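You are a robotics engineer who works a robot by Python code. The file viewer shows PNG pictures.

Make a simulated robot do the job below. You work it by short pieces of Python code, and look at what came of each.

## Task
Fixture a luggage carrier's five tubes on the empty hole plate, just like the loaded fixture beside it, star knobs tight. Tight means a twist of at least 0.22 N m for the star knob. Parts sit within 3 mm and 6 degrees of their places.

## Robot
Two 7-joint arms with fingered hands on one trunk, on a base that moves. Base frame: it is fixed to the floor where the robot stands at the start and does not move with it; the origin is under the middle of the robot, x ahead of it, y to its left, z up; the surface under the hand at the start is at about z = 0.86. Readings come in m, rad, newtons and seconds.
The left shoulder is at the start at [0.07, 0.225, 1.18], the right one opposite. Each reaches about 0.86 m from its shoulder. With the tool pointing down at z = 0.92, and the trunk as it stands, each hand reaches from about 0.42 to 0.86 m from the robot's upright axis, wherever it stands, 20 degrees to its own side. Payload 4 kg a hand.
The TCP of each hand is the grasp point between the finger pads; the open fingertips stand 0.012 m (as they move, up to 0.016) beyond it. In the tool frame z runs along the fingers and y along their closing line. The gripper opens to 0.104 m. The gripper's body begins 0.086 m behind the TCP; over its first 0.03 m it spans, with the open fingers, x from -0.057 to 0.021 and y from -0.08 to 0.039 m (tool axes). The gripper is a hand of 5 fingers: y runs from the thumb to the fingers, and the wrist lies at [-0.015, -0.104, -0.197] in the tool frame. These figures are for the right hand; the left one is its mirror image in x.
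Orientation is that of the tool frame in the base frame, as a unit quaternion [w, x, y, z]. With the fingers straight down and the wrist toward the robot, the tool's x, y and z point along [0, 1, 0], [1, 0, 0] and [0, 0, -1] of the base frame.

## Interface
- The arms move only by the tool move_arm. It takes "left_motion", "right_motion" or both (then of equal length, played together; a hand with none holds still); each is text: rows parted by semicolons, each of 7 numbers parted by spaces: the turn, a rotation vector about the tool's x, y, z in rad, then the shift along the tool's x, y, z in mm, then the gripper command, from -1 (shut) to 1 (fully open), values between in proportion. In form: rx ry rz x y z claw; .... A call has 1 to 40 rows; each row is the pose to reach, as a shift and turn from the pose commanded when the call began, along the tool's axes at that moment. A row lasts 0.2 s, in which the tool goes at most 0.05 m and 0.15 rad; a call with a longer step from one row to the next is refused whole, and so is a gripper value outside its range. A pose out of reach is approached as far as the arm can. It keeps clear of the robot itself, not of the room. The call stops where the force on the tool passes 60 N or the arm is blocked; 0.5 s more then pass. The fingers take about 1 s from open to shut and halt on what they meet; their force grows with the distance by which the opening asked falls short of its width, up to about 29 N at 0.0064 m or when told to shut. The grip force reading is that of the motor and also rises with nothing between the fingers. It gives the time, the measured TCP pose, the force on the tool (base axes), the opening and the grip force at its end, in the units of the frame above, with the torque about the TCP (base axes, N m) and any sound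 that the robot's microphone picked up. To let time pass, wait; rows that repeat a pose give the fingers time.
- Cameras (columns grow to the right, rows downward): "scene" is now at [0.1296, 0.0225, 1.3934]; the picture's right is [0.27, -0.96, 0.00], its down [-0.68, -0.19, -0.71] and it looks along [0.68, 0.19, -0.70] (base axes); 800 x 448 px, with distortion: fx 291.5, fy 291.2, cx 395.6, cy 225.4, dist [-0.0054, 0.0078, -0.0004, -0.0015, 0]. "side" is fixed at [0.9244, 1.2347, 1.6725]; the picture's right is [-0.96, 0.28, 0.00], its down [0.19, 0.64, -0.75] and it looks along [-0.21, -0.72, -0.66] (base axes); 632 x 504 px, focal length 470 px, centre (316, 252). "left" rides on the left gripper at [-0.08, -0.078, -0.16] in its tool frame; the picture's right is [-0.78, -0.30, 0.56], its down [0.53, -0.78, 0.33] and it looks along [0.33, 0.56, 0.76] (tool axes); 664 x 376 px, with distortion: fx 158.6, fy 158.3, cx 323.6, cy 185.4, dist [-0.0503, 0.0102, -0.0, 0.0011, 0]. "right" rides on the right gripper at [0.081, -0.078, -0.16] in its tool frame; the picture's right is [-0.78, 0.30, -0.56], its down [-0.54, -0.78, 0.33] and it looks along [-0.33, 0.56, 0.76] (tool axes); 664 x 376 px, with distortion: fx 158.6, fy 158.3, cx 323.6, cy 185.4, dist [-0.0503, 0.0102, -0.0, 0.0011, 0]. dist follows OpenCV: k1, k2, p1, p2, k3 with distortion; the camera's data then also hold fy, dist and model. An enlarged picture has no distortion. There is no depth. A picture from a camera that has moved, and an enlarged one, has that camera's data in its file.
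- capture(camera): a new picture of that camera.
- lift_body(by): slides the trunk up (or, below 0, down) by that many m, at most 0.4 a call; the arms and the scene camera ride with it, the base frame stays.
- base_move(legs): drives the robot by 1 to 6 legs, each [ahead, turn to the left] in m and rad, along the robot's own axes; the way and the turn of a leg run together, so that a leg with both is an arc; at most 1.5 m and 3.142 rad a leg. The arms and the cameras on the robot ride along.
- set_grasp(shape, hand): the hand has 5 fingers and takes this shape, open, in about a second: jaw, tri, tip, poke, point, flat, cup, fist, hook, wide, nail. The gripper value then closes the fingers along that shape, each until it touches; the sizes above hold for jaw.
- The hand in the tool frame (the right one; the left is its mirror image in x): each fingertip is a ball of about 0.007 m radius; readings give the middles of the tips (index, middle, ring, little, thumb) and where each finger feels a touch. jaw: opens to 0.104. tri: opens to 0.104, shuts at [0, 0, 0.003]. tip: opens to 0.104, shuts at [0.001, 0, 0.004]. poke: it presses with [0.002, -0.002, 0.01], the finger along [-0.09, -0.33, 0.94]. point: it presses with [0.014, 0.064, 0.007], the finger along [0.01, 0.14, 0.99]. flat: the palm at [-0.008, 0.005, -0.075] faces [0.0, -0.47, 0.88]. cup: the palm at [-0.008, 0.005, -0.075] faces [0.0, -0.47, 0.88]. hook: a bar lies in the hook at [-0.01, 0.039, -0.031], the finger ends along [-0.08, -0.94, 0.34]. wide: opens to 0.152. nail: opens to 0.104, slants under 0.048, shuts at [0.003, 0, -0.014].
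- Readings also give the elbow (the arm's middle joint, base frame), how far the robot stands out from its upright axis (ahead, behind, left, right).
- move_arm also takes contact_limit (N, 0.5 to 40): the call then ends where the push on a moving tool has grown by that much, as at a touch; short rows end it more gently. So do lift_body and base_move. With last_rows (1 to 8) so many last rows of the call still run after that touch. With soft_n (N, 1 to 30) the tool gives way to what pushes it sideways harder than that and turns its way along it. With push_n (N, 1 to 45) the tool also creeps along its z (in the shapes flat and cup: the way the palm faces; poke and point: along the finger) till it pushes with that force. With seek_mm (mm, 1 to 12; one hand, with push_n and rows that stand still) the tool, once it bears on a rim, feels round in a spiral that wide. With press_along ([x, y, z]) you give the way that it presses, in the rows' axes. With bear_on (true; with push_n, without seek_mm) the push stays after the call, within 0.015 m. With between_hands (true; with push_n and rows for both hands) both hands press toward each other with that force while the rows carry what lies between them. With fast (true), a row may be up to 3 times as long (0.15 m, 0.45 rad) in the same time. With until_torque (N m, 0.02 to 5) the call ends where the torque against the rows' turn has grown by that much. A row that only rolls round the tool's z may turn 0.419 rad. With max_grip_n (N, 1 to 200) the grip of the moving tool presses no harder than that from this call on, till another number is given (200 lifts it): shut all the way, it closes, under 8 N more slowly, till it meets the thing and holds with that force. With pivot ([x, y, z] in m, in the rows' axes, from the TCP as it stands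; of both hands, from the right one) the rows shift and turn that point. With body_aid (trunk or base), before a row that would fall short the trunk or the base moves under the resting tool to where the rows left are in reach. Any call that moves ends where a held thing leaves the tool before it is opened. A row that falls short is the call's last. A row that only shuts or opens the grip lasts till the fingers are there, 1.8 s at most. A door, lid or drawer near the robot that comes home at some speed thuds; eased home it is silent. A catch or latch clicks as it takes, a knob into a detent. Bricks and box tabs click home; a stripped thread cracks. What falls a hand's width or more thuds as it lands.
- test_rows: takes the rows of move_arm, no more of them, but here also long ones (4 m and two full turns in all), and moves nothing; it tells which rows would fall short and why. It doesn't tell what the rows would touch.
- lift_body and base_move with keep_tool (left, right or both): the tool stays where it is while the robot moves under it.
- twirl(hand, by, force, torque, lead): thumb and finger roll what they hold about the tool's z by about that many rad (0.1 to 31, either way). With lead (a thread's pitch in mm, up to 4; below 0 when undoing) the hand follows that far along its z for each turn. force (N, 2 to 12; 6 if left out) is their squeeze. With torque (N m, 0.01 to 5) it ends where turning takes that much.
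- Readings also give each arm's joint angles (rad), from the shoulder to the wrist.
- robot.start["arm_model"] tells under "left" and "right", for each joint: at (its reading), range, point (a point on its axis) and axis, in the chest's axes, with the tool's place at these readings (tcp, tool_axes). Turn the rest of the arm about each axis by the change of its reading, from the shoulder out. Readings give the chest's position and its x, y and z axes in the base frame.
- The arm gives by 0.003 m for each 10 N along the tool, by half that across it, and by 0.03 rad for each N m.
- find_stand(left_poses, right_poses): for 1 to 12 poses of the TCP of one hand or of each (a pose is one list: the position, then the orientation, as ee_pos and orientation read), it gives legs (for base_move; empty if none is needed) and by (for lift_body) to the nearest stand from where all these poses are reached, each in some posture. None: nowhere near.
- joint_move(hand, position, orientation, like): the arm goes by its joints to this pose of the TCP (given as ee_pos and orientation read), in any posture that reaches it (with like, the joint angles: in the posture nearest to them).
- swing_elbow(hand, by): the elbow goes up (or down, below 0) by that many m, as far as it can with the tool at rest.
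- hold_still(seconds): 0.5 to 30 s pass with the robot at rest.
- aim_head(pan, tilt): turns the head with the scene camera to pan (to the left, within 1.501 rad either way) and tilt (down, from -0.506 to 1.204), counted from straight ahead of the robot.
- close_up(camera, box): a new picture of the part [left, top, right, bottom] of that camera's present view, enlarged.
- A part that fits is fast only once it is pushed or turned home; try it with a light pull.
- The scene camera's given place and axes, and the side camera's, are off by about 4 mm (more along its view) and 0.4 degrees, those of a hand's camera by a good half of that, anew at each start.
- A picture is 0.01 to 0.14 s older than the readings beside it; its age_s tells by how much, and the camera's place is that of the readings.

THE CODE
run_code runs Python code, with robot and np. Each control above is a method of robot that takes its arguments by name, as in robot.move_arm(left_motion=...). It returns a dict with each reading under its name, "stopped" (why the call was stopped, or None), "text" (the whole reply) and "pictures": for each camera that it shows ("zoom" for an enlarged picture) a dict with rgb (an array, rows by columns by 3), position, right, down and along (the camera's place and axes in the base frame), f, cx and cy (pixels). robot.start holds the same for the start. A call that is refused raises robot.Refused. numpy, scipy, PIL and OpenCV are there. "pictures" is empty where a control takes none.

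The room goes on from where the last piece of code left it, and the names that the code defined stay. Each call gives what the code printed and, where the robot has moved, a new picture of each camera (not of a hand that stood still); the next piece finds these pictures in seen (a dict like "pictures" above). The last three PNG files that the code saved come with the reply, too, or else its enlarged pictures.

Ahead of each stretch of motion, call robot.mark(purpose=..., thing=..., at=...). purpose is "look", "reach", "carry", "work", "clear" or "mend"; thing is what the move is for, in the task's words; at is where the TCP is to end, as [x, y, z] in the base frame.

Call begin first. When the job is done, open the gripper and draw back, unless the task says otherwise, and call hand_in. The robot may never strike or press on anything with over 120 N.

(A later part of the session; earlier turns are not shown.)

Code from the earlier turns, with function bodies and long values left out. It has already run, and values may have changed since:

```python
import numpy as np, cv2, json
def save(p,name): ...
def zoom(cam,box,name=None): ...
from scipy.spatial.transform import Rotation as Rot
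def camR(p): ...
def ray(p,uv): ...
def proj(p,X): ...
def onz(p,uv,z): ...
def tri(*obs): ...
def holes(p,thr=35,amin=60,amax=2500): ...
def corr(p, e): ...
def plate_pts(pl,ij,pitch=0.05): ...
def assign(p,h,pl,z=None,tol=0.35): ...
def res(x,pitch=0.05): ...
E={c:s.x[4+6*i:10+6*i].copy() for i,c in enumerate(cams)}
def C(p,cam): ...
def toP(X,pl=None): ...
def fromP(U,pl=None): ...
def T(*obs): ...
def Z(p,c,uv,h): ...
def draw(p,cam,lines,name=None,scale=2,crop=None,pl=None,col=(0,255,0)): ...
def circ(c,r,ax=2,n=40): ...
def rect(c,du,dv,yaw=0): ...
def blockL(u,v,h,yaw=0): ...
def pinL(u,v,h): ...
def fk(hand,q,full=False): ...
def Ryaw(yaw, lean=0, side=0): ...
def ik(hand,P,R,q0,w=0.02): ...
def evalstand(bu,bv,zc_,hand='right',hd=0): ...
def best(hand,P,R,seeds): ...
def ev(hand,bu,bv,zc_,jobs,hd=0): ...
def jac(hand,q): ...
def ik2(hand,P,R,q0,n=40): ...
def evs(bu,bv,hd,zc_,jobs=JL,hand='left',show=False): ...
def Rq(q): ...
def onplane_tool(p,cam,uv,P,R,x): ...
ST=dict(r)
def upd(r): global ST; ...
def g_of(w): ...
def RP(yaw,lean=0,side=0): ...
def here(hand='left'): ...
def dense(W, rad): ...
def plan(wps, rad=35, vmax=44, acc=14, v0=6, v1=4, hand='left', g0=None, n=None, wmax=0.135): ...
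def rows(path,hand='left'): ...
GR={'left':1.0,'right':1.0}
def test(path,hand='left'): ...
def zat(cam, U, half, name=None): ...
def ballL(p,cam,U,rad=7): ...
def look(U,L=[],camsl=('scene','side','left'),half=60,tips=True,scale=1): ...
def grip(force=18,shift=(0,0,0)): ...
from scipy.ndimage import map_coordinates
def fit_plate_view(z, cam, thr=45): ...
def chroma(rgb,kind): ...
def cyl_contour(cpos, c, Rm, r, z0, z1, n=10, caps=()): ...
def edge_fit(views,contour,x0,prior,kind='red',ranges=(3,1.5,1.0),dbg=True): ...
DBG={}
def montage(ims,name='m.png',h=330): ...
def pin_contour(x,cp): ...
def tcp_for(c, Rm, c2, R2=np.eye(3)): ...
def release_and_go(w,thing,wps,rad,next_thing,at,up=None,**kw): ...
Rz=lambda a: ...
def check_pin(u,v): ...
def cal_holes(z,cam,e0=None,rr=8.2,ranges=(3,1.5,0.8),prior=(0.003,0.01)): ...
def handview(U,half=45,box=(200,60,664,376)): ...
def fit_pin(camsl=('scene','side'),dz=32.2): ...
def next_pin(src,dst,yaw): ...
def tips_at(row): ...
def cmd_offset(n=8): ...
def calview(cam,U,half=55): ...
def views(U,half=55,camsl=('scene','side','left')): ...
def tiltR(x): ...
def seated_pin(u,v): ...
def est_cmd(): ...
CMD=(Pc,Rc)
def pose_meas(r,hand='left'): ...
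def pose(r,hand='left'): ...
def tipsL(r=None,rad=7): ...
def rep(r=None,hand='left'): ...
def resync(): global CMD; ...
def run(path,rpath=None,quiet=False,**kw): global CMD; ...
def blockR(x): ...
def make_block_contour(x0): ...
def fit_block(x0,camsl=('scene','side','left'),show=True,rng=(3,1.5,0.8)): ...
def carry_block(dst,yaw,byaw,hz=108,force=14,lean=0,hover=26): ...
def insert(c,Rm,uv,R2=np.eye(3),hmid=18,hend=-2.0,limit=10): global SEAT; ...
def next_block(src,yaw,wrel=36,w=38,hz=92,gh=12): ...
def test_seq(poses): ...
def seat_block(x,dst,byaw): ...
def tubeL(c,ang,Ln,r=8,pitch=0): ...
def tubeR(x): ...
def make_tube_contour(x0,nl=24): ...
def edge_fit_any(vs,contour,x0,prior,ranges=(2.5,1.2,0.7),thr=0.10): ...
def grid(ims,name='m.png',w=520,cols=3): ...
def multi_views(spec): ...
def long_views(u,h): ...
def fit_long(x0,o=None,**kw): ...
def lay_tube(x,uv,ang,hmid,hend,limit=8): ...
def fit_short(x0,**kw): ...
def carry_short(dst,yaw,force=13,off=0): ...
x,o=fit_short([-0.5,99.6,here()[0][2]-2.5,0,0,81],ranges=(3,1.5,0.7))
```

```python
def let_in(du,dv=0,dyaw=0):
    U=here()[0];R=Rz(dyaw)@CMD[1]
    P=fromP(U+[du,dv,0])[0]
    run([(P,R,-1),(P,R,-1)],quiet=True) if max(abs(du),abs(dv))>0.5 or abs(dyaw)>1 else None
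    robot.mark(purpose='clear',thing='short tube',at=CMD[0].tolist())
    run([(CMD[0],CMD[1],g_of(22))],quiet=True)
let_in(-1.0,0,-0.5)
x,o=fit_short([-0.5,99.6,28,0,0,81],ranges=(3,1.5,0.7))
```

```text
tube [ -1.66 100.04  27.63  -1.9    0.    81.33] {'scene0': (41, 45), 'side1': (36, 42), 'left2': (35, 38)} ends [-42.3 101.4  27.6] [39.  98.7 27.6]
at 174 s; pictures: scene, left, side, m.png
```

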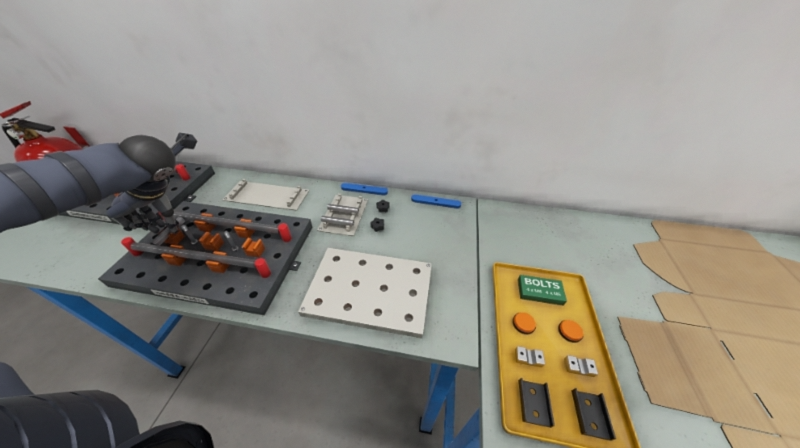

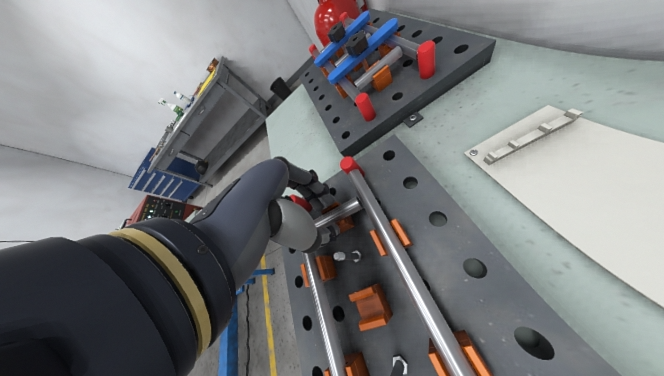

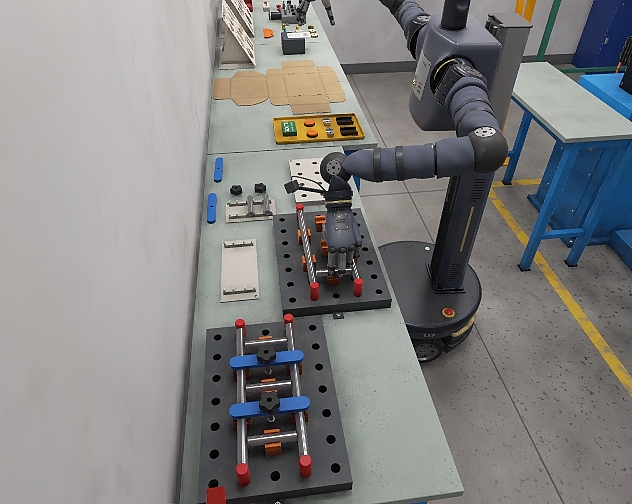

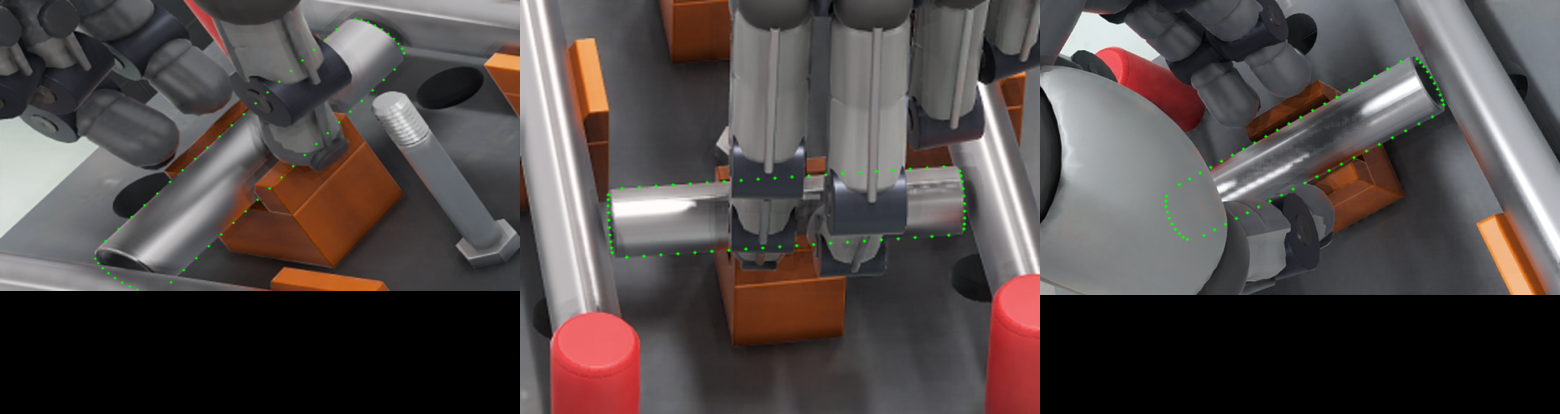

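```python
def go_short(src):
    U=here()[0];robot.mark(purpose='reach',thing='short tube',at=fromP([*src,-4.7])[0].tolist())
    p=plan([((U[0],U[1],U[2]+16),None,None),((U[0],U[1],88),None,None),((*src,80),RP(0),27),((*src,-4.7),None,None)],rad=[1,26,45],acc=10)
    t=robot.test_rows(left_motion=rows(p))['text'];assert t.startswith('every'),t
    run(p)
go_short((184.3,-234.5))
x,o=carry_short((0,0),-90,off=5.3)
```

```text
t=179.2 cmd=[ 184.3 -234.5   -4.7] yaw=0.0 tilt=[0. 0.] meas-cmd=[ 0.7  1.1 -1.1] F=[-0.3  0.3 -0.6] M=[0.01 0.02 0.  ] open=25.0 grip=0.1 q=[1.677, 0.892, -2.033, 1.553, 1.045, -0.778, 1.075]
t=180.3 cmd=[ 184.3 -234.5   -4.7] yaw=0.0 tilt=[0. 0.] meas-cmd=[ 0.6  1.1 -1. ] F=[-1.3  0.1  0.3] M=[-0.01 -0.    0.  ] open=10.8 grip=13.5 q=[1.677, 0.892, -2.033, 1.555, 1.045, -0.78, 1.075]
   > left_touch: [[-0.0087, 0.0085, 0.0031], [0.0089, 0.0085, 0.0024], -, -, [0.0002, -0.0074, 0.0014]]
t=185.1 cmd=[ 5.3 -0.  54. ] yaw=-90.0 tilt=[0. 0.] meas-cmd=[-1.2  0.8  0.4] F=[0.2 0.  0.2] M=[-0.01 -0.03  0.03] open=10.7 grip=13.0 q=[1.595, 1.395, -1.744, 1.176, 2.274, -1.538, -1.754]
   > left_touch: [[-0.0091, 0.0084, 0.0034], [0.0082, 0.0082, 0.0016], -, -, [-0.0002, -0.0077, 0.0023]]
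tube [-0.79  0.91 52.51 -0.    1.2  80.04] {'scene0': (31, 39), 'side1': (36, 42), 'left2': (25, 36)} ends [-40.8   0.9  51.7] [39.2  0.9 53.4]
at 185 s; pictures: scene, left, side, m.png
```

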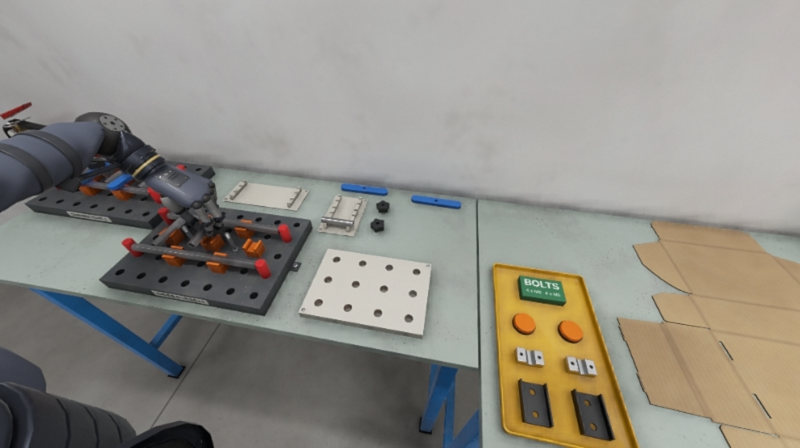

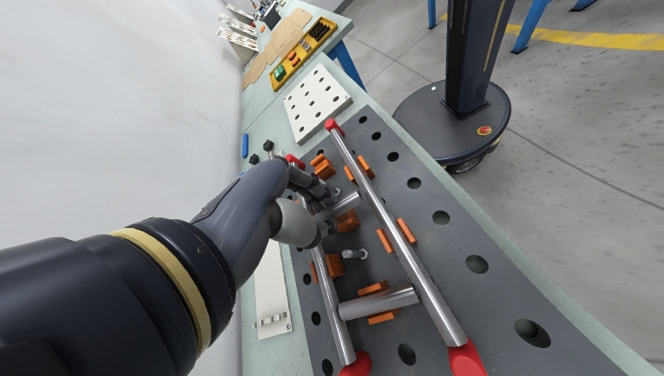

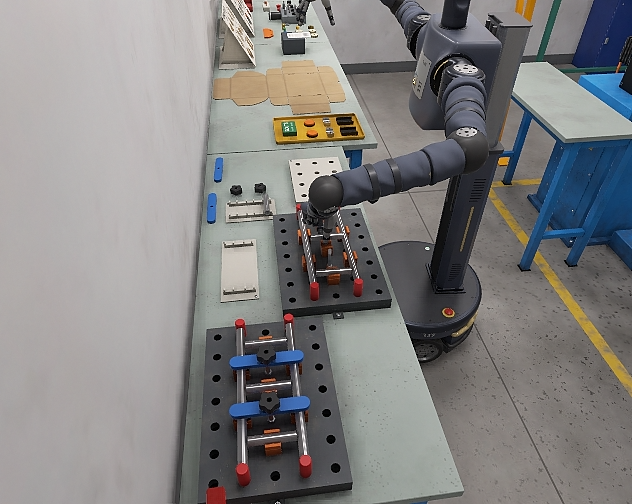

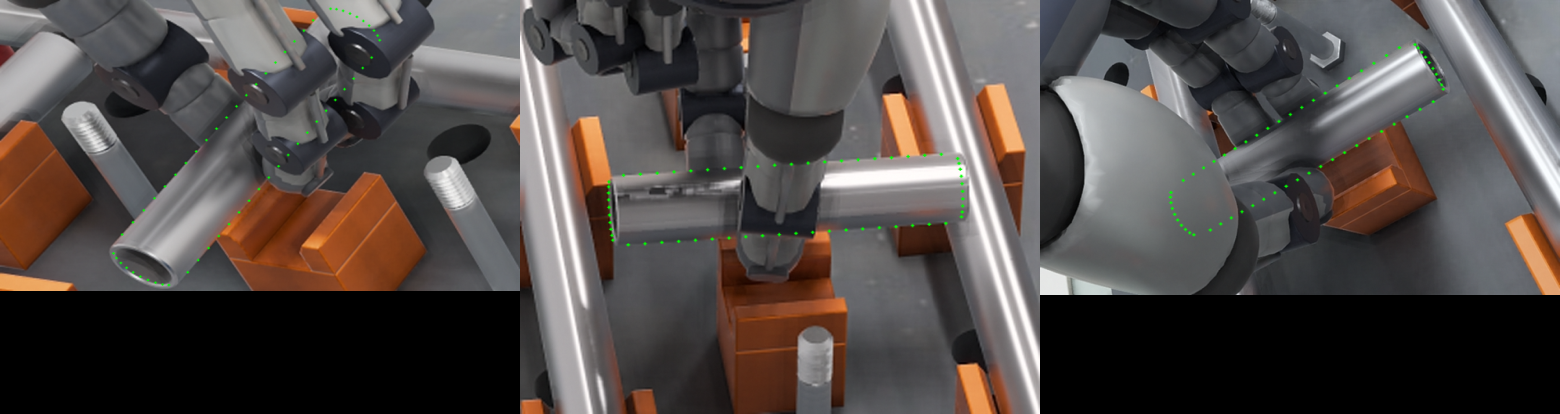

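```python
x[0]=-1.3
lay_tube(x,(-0.2,0.3),0,48,38.0,limit=3)
x,o=fit_short([-0.2,0.3,here()[0][2]-1.8,0,0,81.5],ranges=(2,1.2,0.7))
```

```text
t=186.7 cmd=[ 6.6 -0.6 41.6] yaw=-90.0 tilt=[-0.1 -1.2] meas-cmd=[-1.2 -0.2  1.4] F=[0.6 0.3 0.8] M=[-0.01 -0.01  0.  ] open=10.7 grip=13.1 q=[1.564, 1.37, -1.749, 1.147, 2.288, -1.529, -1.77]
   > left_touch: [[-0.0074, 0.0083, 0.004], [0.0076, 0.0083, 0.0015], -, -, [-0.0001, -0.008, 0.003]]
   > stopped in row 4 (left hand): the force on the tool changed by as much as was asked; the commanded pose now lies on the row's line, as far along as the tool got
tube [-0.06 -0.28 40.36 -0.4  -0.   79.96] {'scene0': (30, 42), 'side1': (44, 52), 'left2': (24, 36)} ends [-40.   -0.   40.4] [39.9 -0.6 40.4]
at 187 s; pictures: scene, left, side, m.png
```

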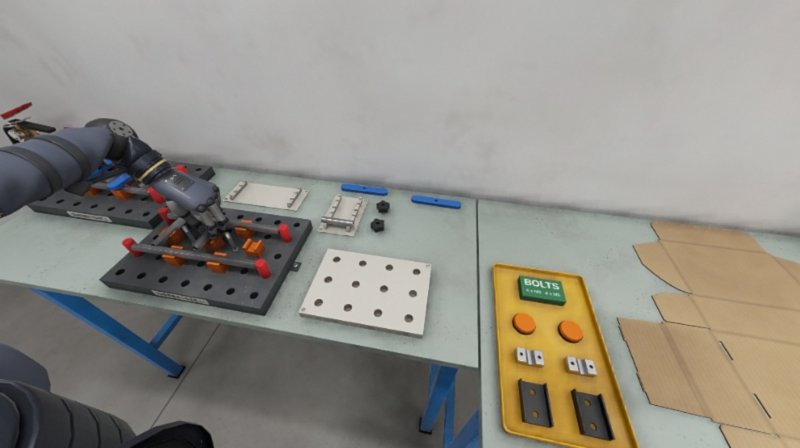

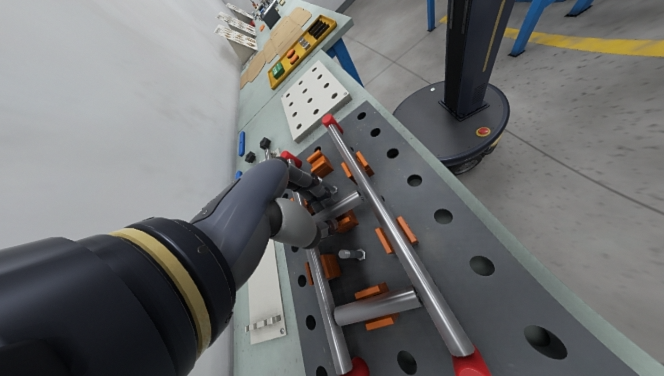

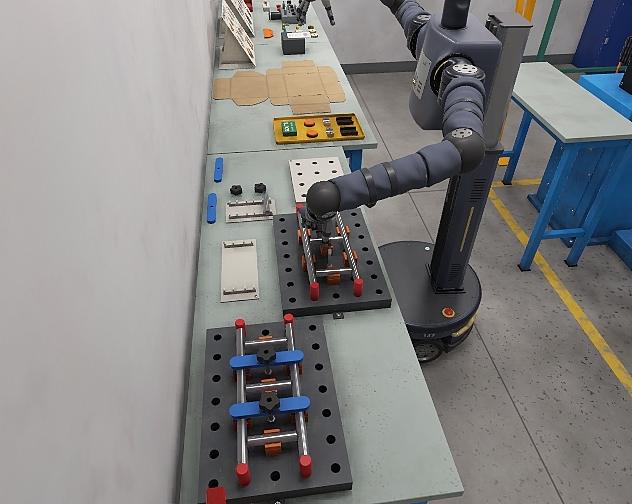

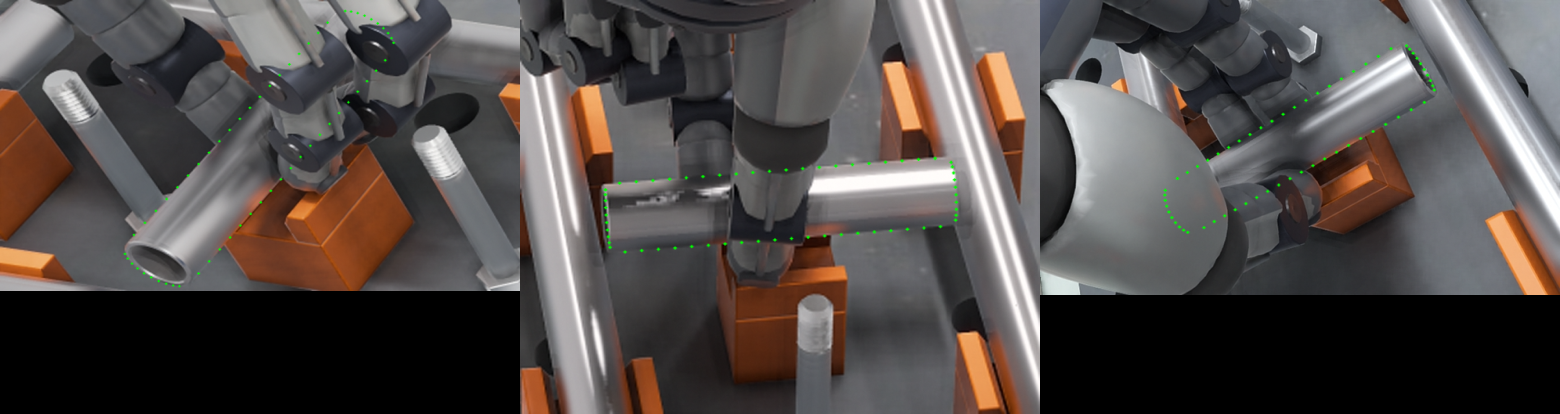

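```python
let_in(0)
x,o=fit_short([0,0,28,0,0,81.5],ranges=(3,1.5,0.7))
assert x[2]<29 and abs(x[4])<1.5
go_short((137.9,-240.0))
x,o=carry_short((0.4,-100),-90,off=1.0)
```

```text
tube [-0.54  0.35 27.57 -1.39  0.13 80.83] {'scene0': (23, 34), 'side1': (44, 54), 'left2': (31, 43)} ends [-40.9   1.3  27.5] [39.9 -0.6 27.7]
t=192.9 cmd=[ 137.9 -240.    -4.7] yaw=0.0 tilt=[0. 0.] meas-cmd=[-0.3  0.5  0.2] F=[ 0.1 -0.2  0.6] M=[-0.01  0.02  0.  ] open=26.7 grip=0.1 q=[1.557, 1.019, -1.859, 1.765, 0.894, -0.915, 1.141]
t=194.0 cmd=[ 137.9 -240.    -4.7] yaw=0.0 tilt=[0. 0.] meas-cmd=[-0.2  0.3 -0. ] F=[ 1.2  0.3 -0.1] M=[-0.01 -0.    0.01] open=10.6 grip=13.4 q=[1.555, 1.019, -1.859, 1.765, 0.892, -0.915, 1.141]
   > left_touch: [[-0.009, 0.0058, 0.0044], [0.0096, 0.0061, 0.0034], -, -, [0.0003, -0.0096, 0.003]]
t=198.7 cmd=[   1.4 -100.    54. ] yaw=-90.0 tilt=[0. 0.] meas-cmd=[-1.1  0.3  1.7] F=[-0.2  0.4 -0.5] M=[-0.    0.03 -0.02] open=10.5 grip=13.2 q=[1.595, 1.414, -1.728, 1.527, 2.232, -1.337, -1.484]
   > left_touch: [[-0.0096, 0.0063, 0.0035], [0.0086, 0.007, 0.0032], -, -, [0.0006, -0.0085, 0.0028]]
tube [  0.92 -98.45  51.93  -2.36  -0.06  80.39] {'scene0': (31, 41), 'side1': (38, 50), 'left2': (23, 34)} ends [-39.2 -96.8  52. ] [  41.1 -100.1   51.9]
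at 199 s; pictures: scene, left, side, m.png
```

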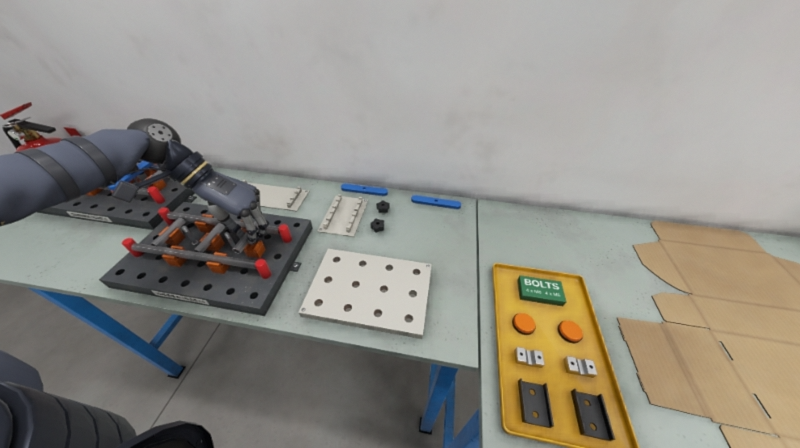

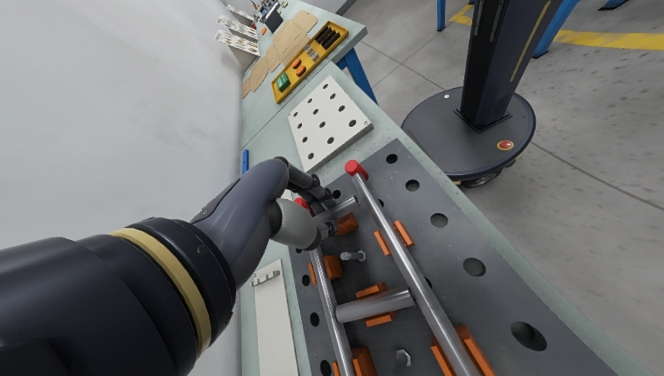

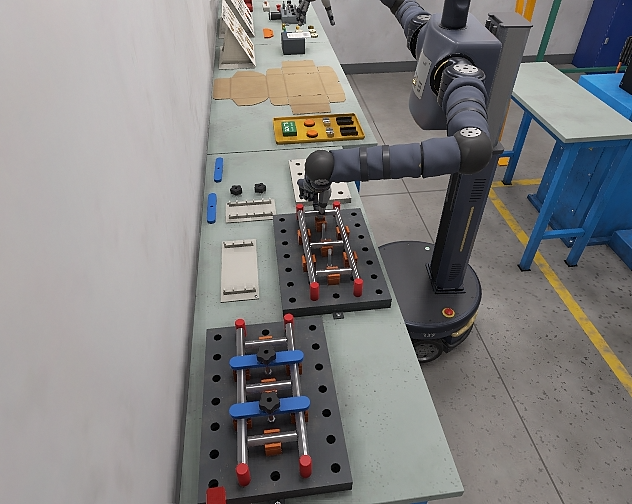

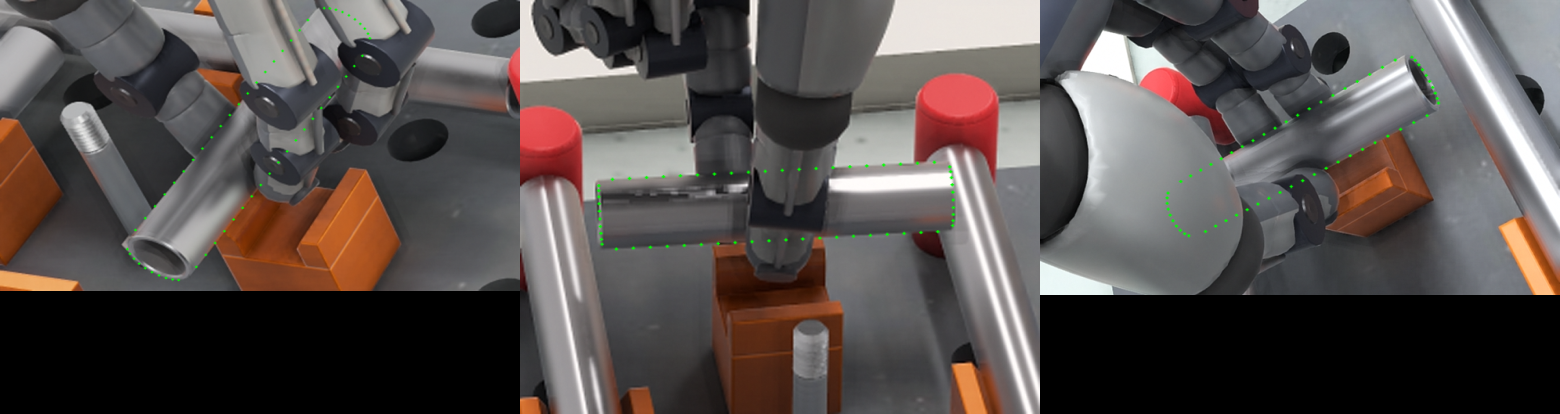

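```python
lay_tube(x,(0.5,-99.7),0.8,47,38.5,limit=3)
x,o=fit_short([0.5,-99.7,here()[0][2]-2.2,0.8,0,81.2],ranges=(2,1.2,0.7))
```

```text
t=200.3 cmd=[   1.  -101.2   41.7] yaw=-86.8 tilt=[0.1 0. ] meas-cmd=[0.5 0.4 0.1] F=[0.6 0.9 1. ] M=[ 0.02 -0.02 -0.01] open=10.4 grip=13.5 q=[1.569, 1.424, -1.735, 1.545, 2.229, -1.274, -1.456]
   > left_touch: [[-0.0081, 0.007, 0.0052], [0.0089, 0.0066, 0.0029], -, -, [0.0, -0.0085, 0.0031]]
   > stopped in row 4 (left hand): the force on the tool changed by as much as was asked; the commanded pose now lies on the row's line, as far along as the tool got
tube [  0.55 -99.54  39.51   0.56   0.02  80.4 ] {'scene0': (22, 40), 'side1': (43, 50), 'left2': (27, 35)} ends [-39.7 -99.9  39.5] [ 40.7 -99.1  39.5]
at 200 s; pictures: scene, left, side, m.png
```

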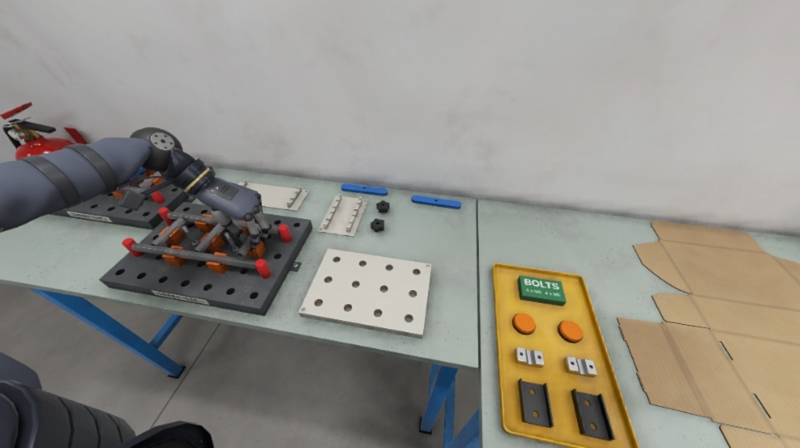

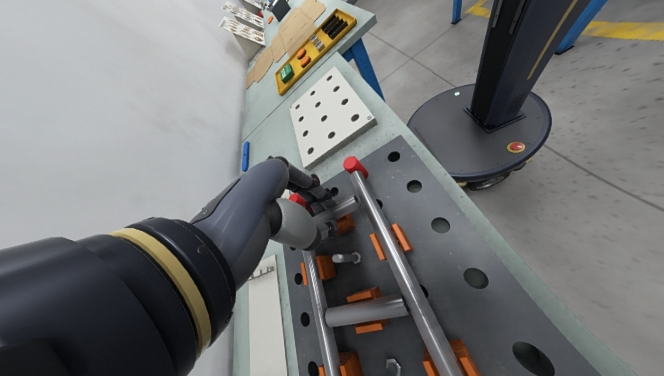

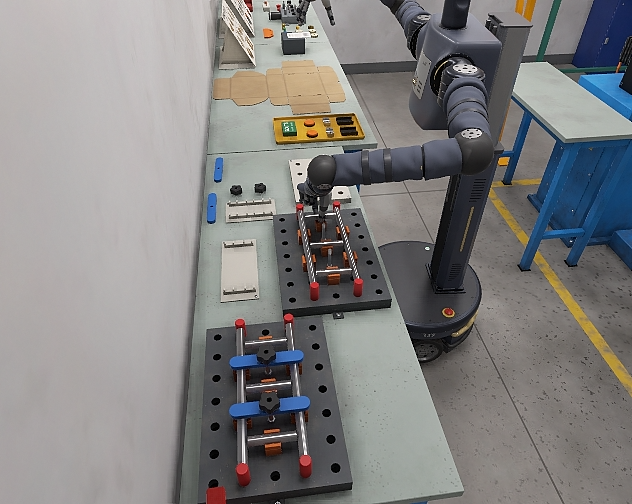

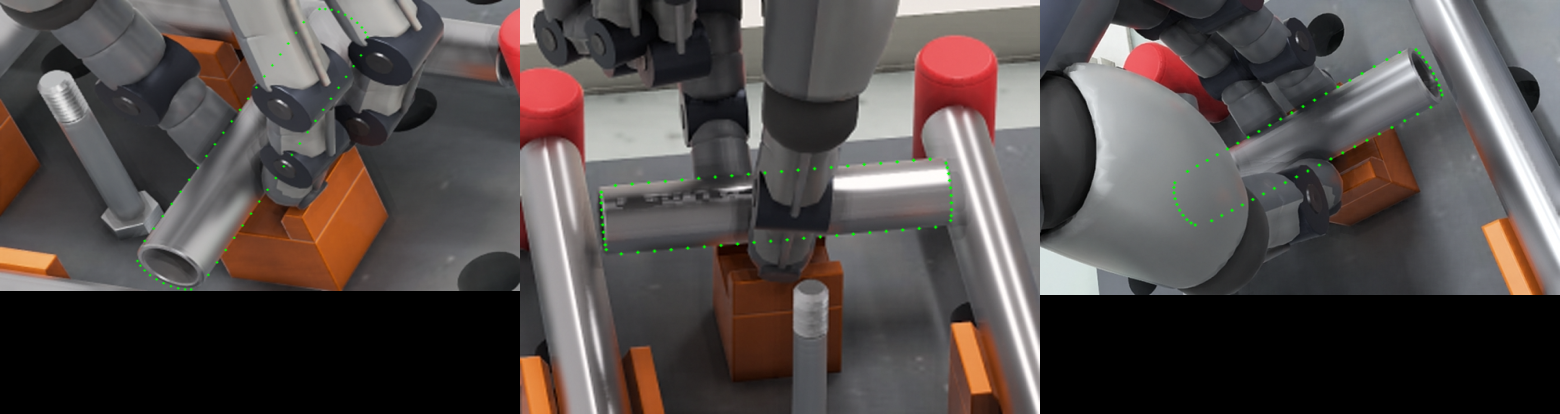

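```python
let_in(0)
x,o=fit_short([0.5,-99.6,28,0,0,81.5],ranges=(3,1.5,0.7))
def strapR(x): return Rot.from_rotvec(np.radians([x[3],x[4],0])).as_matrix()@Rz(x[5])
def stadium(n=14):
    P_=[];N_=[]
    for sg in (1,-1):
        for t in np.linspace(-55,55,n):P_.append((t,12*sg));N_.append((0,sg))
        for a in np.linspace(-1.4,1.4,n):P_.append((sg*(58+12*np.cos(a)),12*np.sin(a)));N_.append((sg*np.cos(a),np.sin(a)))
    return np.array(P_),np.array(N_)
def make_strap_contour(x0):
    # x: centre of the underside, tilts, heading of the long axis
    P2,N2=stadium();cache={}
    def contour(x,cp):
        key=tuple(np.round(cp,1))
        if key not in cache:
            c=(cp-x0[:3])@strapR(x0);front=((c[:2]-P2)*N2).sum(1)>0
            P_=np.c_[P2,np.where(front,0.2,9.8)];N_=np.c_[N2,np.zeros(len(N2))];T_=np.c_[-N2[:,1],N2[:,0],np.zeros(len(N2))]
            NN=np.cross(T_,c-P_);NN/=np.linalg.norm(NN,axis=1,keepdims=True);NN*=np.sign((NN*N_).sum(1))[:,None];cache[key]=(P_,NN)
        P_,N_=cache[key];R=strapR(x);return P_@R.T+x[:3],N_@R.T
    return contour
def fit_strap(x0,camsl=('scene','side'),prior=(3,3,3,5,5,5),ranges=(4,2,1),half=90):
    x0=np.array(x0,float);o=views(x0[:3],half,camsl)
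    x,info=edge_fit(o,make_strap_contour(x0),x0,np.array(prior,float),kind='blue',ranges=ranges);print('strap',x.round(2),info);grid([DBG[c] for c in o]);return x,o
sR,_=fit_strap([281,-476.3,-30,0,0,90],prior=(3,3,0.3,0.1,0.1,5));a=[DBG['scene'],DBG['side']]
sL,_=fit_strap([296.5,-266,-30,0,0,90],prior=(3,3,0.3,0.1,0.1,5));grid(a+[DBG['scene'],DBG['side']],cols=2)
```

```text
tube [  -0.12 -100.08   27.62    1.39    0.05   79.96] {'scene0': (27, 34), 'side1': (45, 55), 'left2': (29, 37)} ends [ -40.1 -101.1   27.6] [ 39.8 -99.1  27.7]
strap [ 281.02 -476.21  -30.34    0.14    0.67   88.27] {'scene': (55, 56), 'side': (50, 56)}
strap [ 296.26 -265.99  -30.29    0.14    0.94   90.08] {'scene': (54, 56), 'side': (43, 56)}
at 202 s; pictures: scene, left, side, m.png
```

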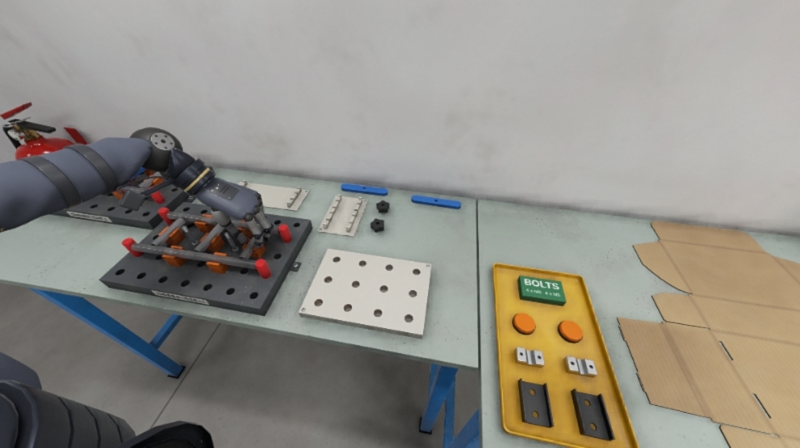

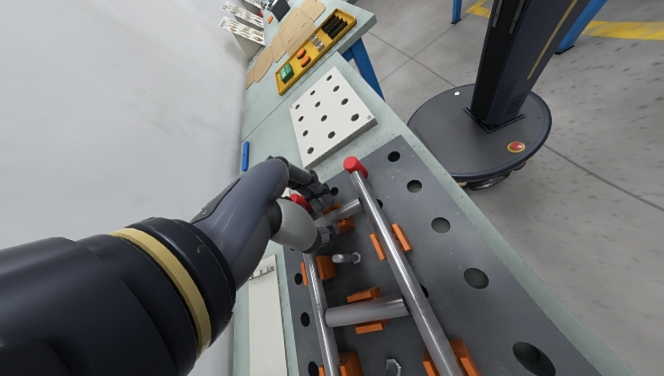

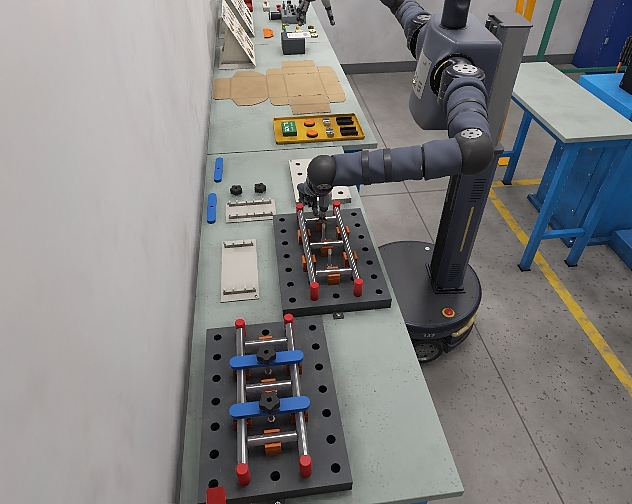

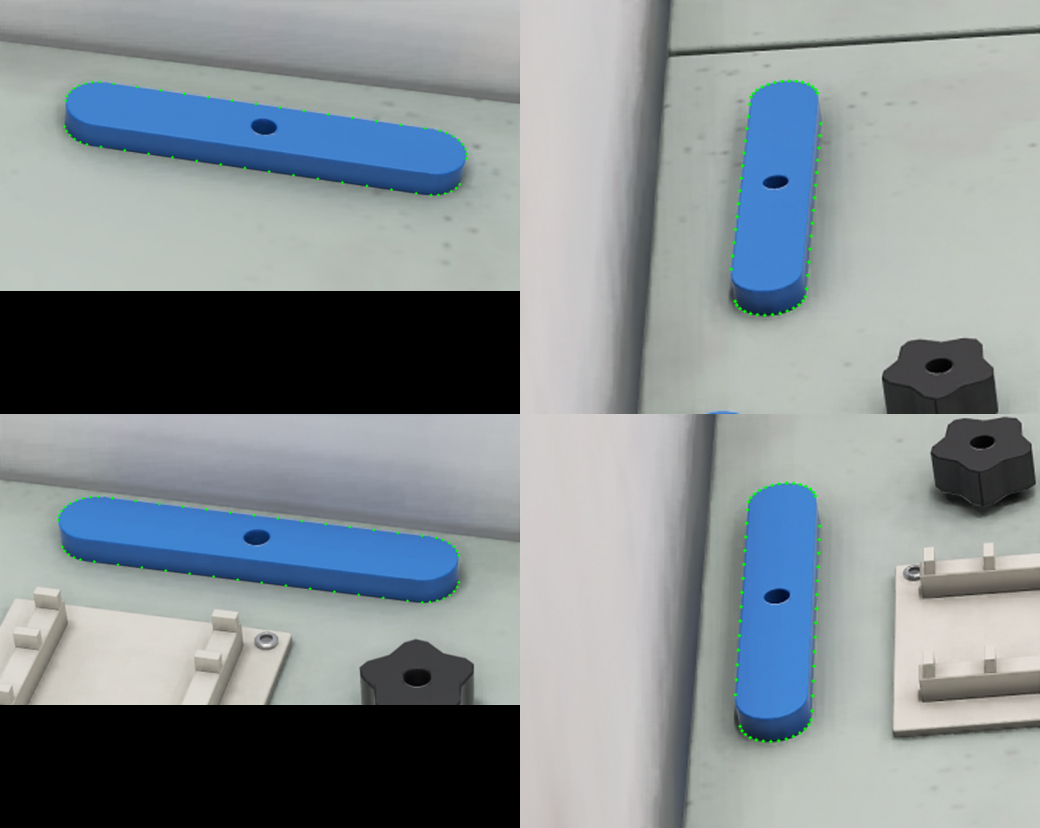

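```python
def rectify(q,u,vs,hs):
    V,H_=np.meshgrid(vs,hs);X=fromP(np.c_[np.full(V.size,u),V.ravel(),H_.ravel()]);uv=proj(q,X)
    g=cv2.cvtColor(q['rgb'],cv2.COLOR_RGB2GRAY).astype(np.float32)
    im=map_coordinates(g,[uv[:,1],uv[:,0]],order=1,cval=np.nan).reshape(V.shape);return im
def hp(im):
    m=np.nan_to_num(im,nan=np.nanmean(im));return cv2.GaussianBlur(m,(0,0),2)-cv2.GaussianBlur(m,(0,0),10)
vs_=np.arange(-700,100,2.);hs_=np.arange(330,40,-2.)
pts=fromP([[335,v,h] for v in (-700,100) for h in (40,330)])
def zbox(cam):
    p=robot.capture(camera=cam)['pictures'][cam];uv=proj(C(p,cam),pts);H,W=p['rgb'].shape[:2]
    b=[max(0,uv[:,0].min()-8),max(0,uv[:,1].min()-8),min(W,uv[:,0].max()+8),min(H,uv[:,1].max()+8)];return C(zoom(cam,[int(i) for i in b]),cam)
qa=C(robot.start['pictures']['right'],'right');qb=zbox('scene');qc=zbox('side');qd=C(robot.start['pictures']['left'],'left');qe=C(robot.start['pictures']['scene'],'scene')
save(np.vstack([np.clip(128+hp(rectify(q,335,vs_,hs_))*50,0,255) for q in (qb,qc,qa,qd,qe)]).astype(np.uint8),'m.png')
for name,q in (('side',qc),('left0',qd),('right0',qa)):
    o_=[]
    for u in np.arange(320,372,3):
        a=hp(rectify(qb,u,vs_,hs_));b=hp(rectify(q,u,vs_,hs_));m=(np.abs(a)<3)&(np.abs(b)<3);m=cv2.erode(m.astype(np.uint8),np.ones((15,15)))>0
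        o_.append(np.corrcoef(a[m],b[m])[0,1])
    print(name,np.round(o_,2))
print(np.arange(320,372,3))
```

```text
side [-0.03  0.11  0.07  0.11  0.15  0.79  0.28  0.07  0.03  0.04  0.06 -0.01  0.02 -0.02 -0.02  0.01 -0.04 -0.07]
left0 [0.21 0.24 0.27 0.29 0.32 0.31 0.31 0.32 0.3  0.28 0.26 0.23 0.2  0.17 0.14 0.12 0.1  0.08]
right0 [0.49 0.5  0.52 0.54 0.56 0.57 0.58 0.57 0.58 0.57 0.55 0.55 0.52 0.52 0.5  0.48 0.43 0.42]
[320 323 326 329 332 335 338 341 344 347 350 353 356 359 362 365 368 371]
at 202 s; pictures: m.png
```

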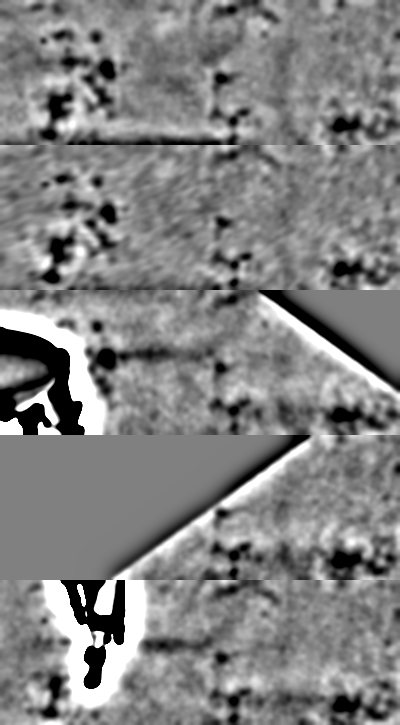

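```python
U=here()[0]
robot.mark(purpose='reach',thing='clamp strap',at=fromP([281,-476.2,-18.5])[0].tolist())
p=plan([((U[0],U[1],U[2]+16),None,None),((U[0],U[1],88),None,None),((245,-455,70),RP(-1.7),60)],rad=[1,26],acc=10)
t=robot.test_rows(left_motion=rows(p))['text'];assert t.startswith('every'),t
run(p)
r=upd(robot.set_grasp(shape='tip',hand='left'));GR['left']=1.0;resync();rep()
p=plan([((262,-470,45),RP(-1.7),32),((274,-476.2,12),None,None)],rad=15,acc=8,vmax=20)
run(p);print(np.array(ST['left_fingertips'])*1000)
zh=zat('side',(285,-476,45),90,'z1.png');zh2=zat('scene',(280,-476,35),110,'z2.png')
```

```text
t=205.9 cmd=[ 245. -455.   70.] yaw=-1.7 tilt=[-0. -0.] meas-cmd=[-1.2  0.2  1.6] F=[-0.1  0.5  0.5] M=[ 0.02 -0.02 -0.01] open=60.9 grip=0.1 q=[1.669, 0.328, -1.84, 1.162, 1.178, -1.016, 1.087]
t=206.8 cmd=[ 244.9 -455.2   70.8] yaw=-1.7 tilt=[-0.1 -0.1] meas-cmd=[-1.3  0.6  0.7] F=[0.6 0.9 0.5] M=[ 0.02 -0.03  0.01] open=97.9 grip=0.0 q=[1.669, 0.328, -1.84, 1.162, 1.178, -1.016, 1.087]
t=208.5 cmd=[ 274.  -476.2   12. ] yaw=-1.7 tilt=[0. 0.] meas-cmd=[-0.3 -0.2  0.9] F=[-0.6 -0.6 -0.6] M=[ 0.02 -0.05 -0.01] open=35.4 grip=5.3 q=[1.539, 0.169, -1.848, 0.864, 1.19, -0.904, 0.993]
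[[ -0.9  23.7   4.1]
 [  8.9  -4.4 -47.3]
 [ 25.   -7.  -54.5]
 [ 36.7  -7.6 -62.6]
 [  0.2 -24.8   3.5]]
at 208 s; pictures: scene, left, side, z1.png, z2.png
```

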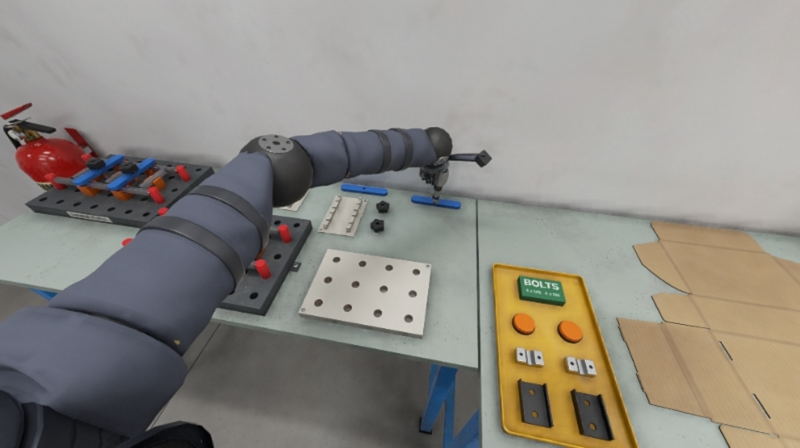

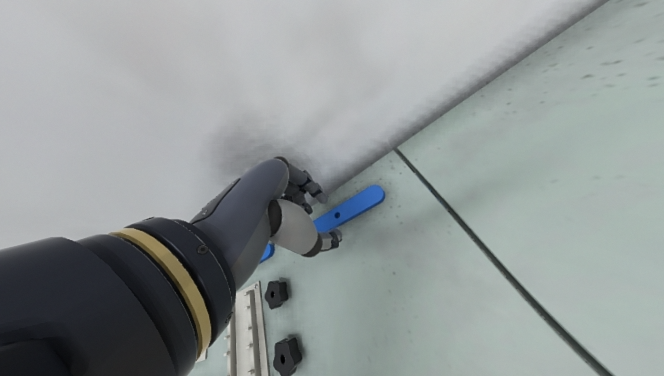

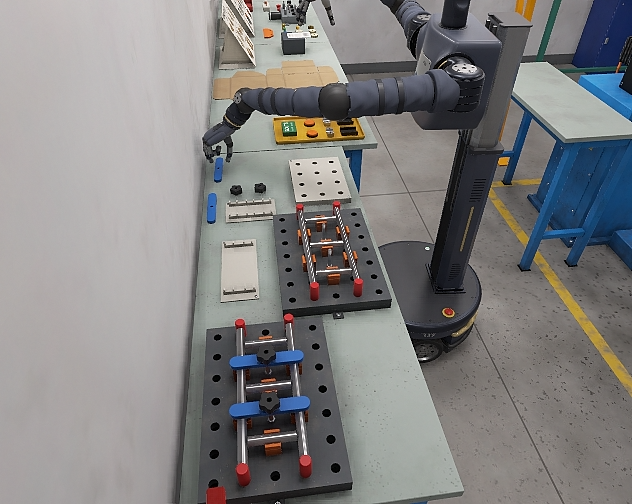

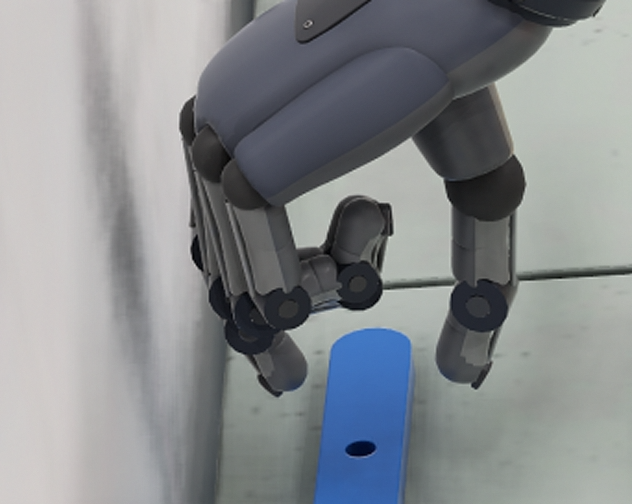

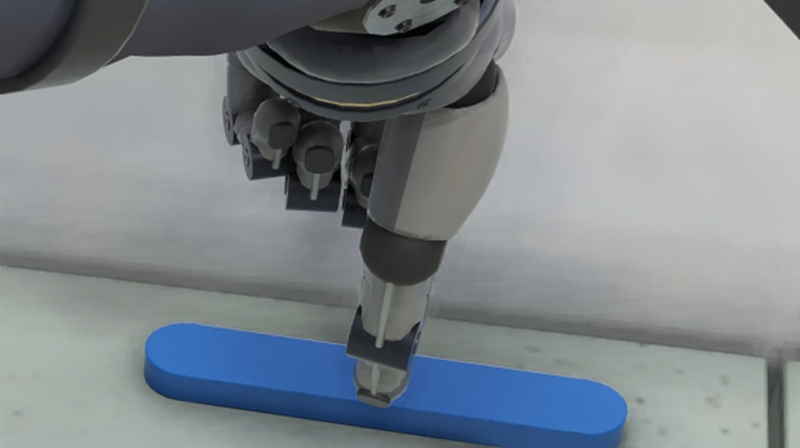

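```python
P_,R_=pose_meas(ST)
print('index PIP outer, DIP outer, tip',onplane_tool(zh,'side',[(190,250),(225,333),(283,368)],P_,R_,-4),onplane_tool(zh,'side',[(190,250),(225,333),(283,368)],P_,R_,3))
print('mid MCP outer, PIP outer',onplane_tool(zh,'side',[(179,118),(209,298)],P_,R_,9))
print('ring MCP',onplane_tool(zh,'side',[(192,150),(237,312)],P_,R_,26))
print('thumb',onplane_tool(zh,'side',[(461,360),(478,388)],P_,R_,0))
```

```text
index PIP outer, DIP outer, tip [[ -4.   46.7 -31.6]
 [ -4.   41.   -4.6]
 [ -4.   26.2   7.7]] [[  3.   45.6 -35.5]
 [  3.   39.9  -8.6]
 [  3.   25.2   3.7]]
mid MCP outer, PIP outer [[  9.   41.4 -79.4]
 [  9.   41.7 -23.4]]
ring MCP [[ 26.   36.7 -78.4]
 [ 26.   32.  -28. ]]
thumb [[  0.  -25.2   5.7]
 [  0.  -28.9  15.2]]
at 208 s; pictures: none, as the robot has not moved
```

```python
p=plan([((281,-476.4,2),None,32),((281,-476.4,-20.5),None,None)],rad=5,vmax=5,v0=4,v1=3)
run(p,contact_limit=3)
o=look((281,-476,-20),[],half=60)
```

```text
t=210.7 cmd=[ 280.9 -476.3  -17.8] yaw=-1.7 tilt=[0. 0.] meas-cmd=[ 0.1 -0.1  0.8] F=[0.1 0.1 0.8] M=[ 0.    0.   -0.03] open=32.9 grip=0.1 q=[1.473, 0.127, -1.838, 0.754, 1.178, -0.852, 0.949]
   > left_touch: [[-0.0027, 0.0253, 0.0127], -, -, -, -]
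   > stopped in row 7 (left hand): the force on the tool changed by as much as was asked; the commanded pose now lies on the row's line, as far along as the tool got
at 211 s; pictures: scene, left, side, z1.png, z2.png, z3.png
```

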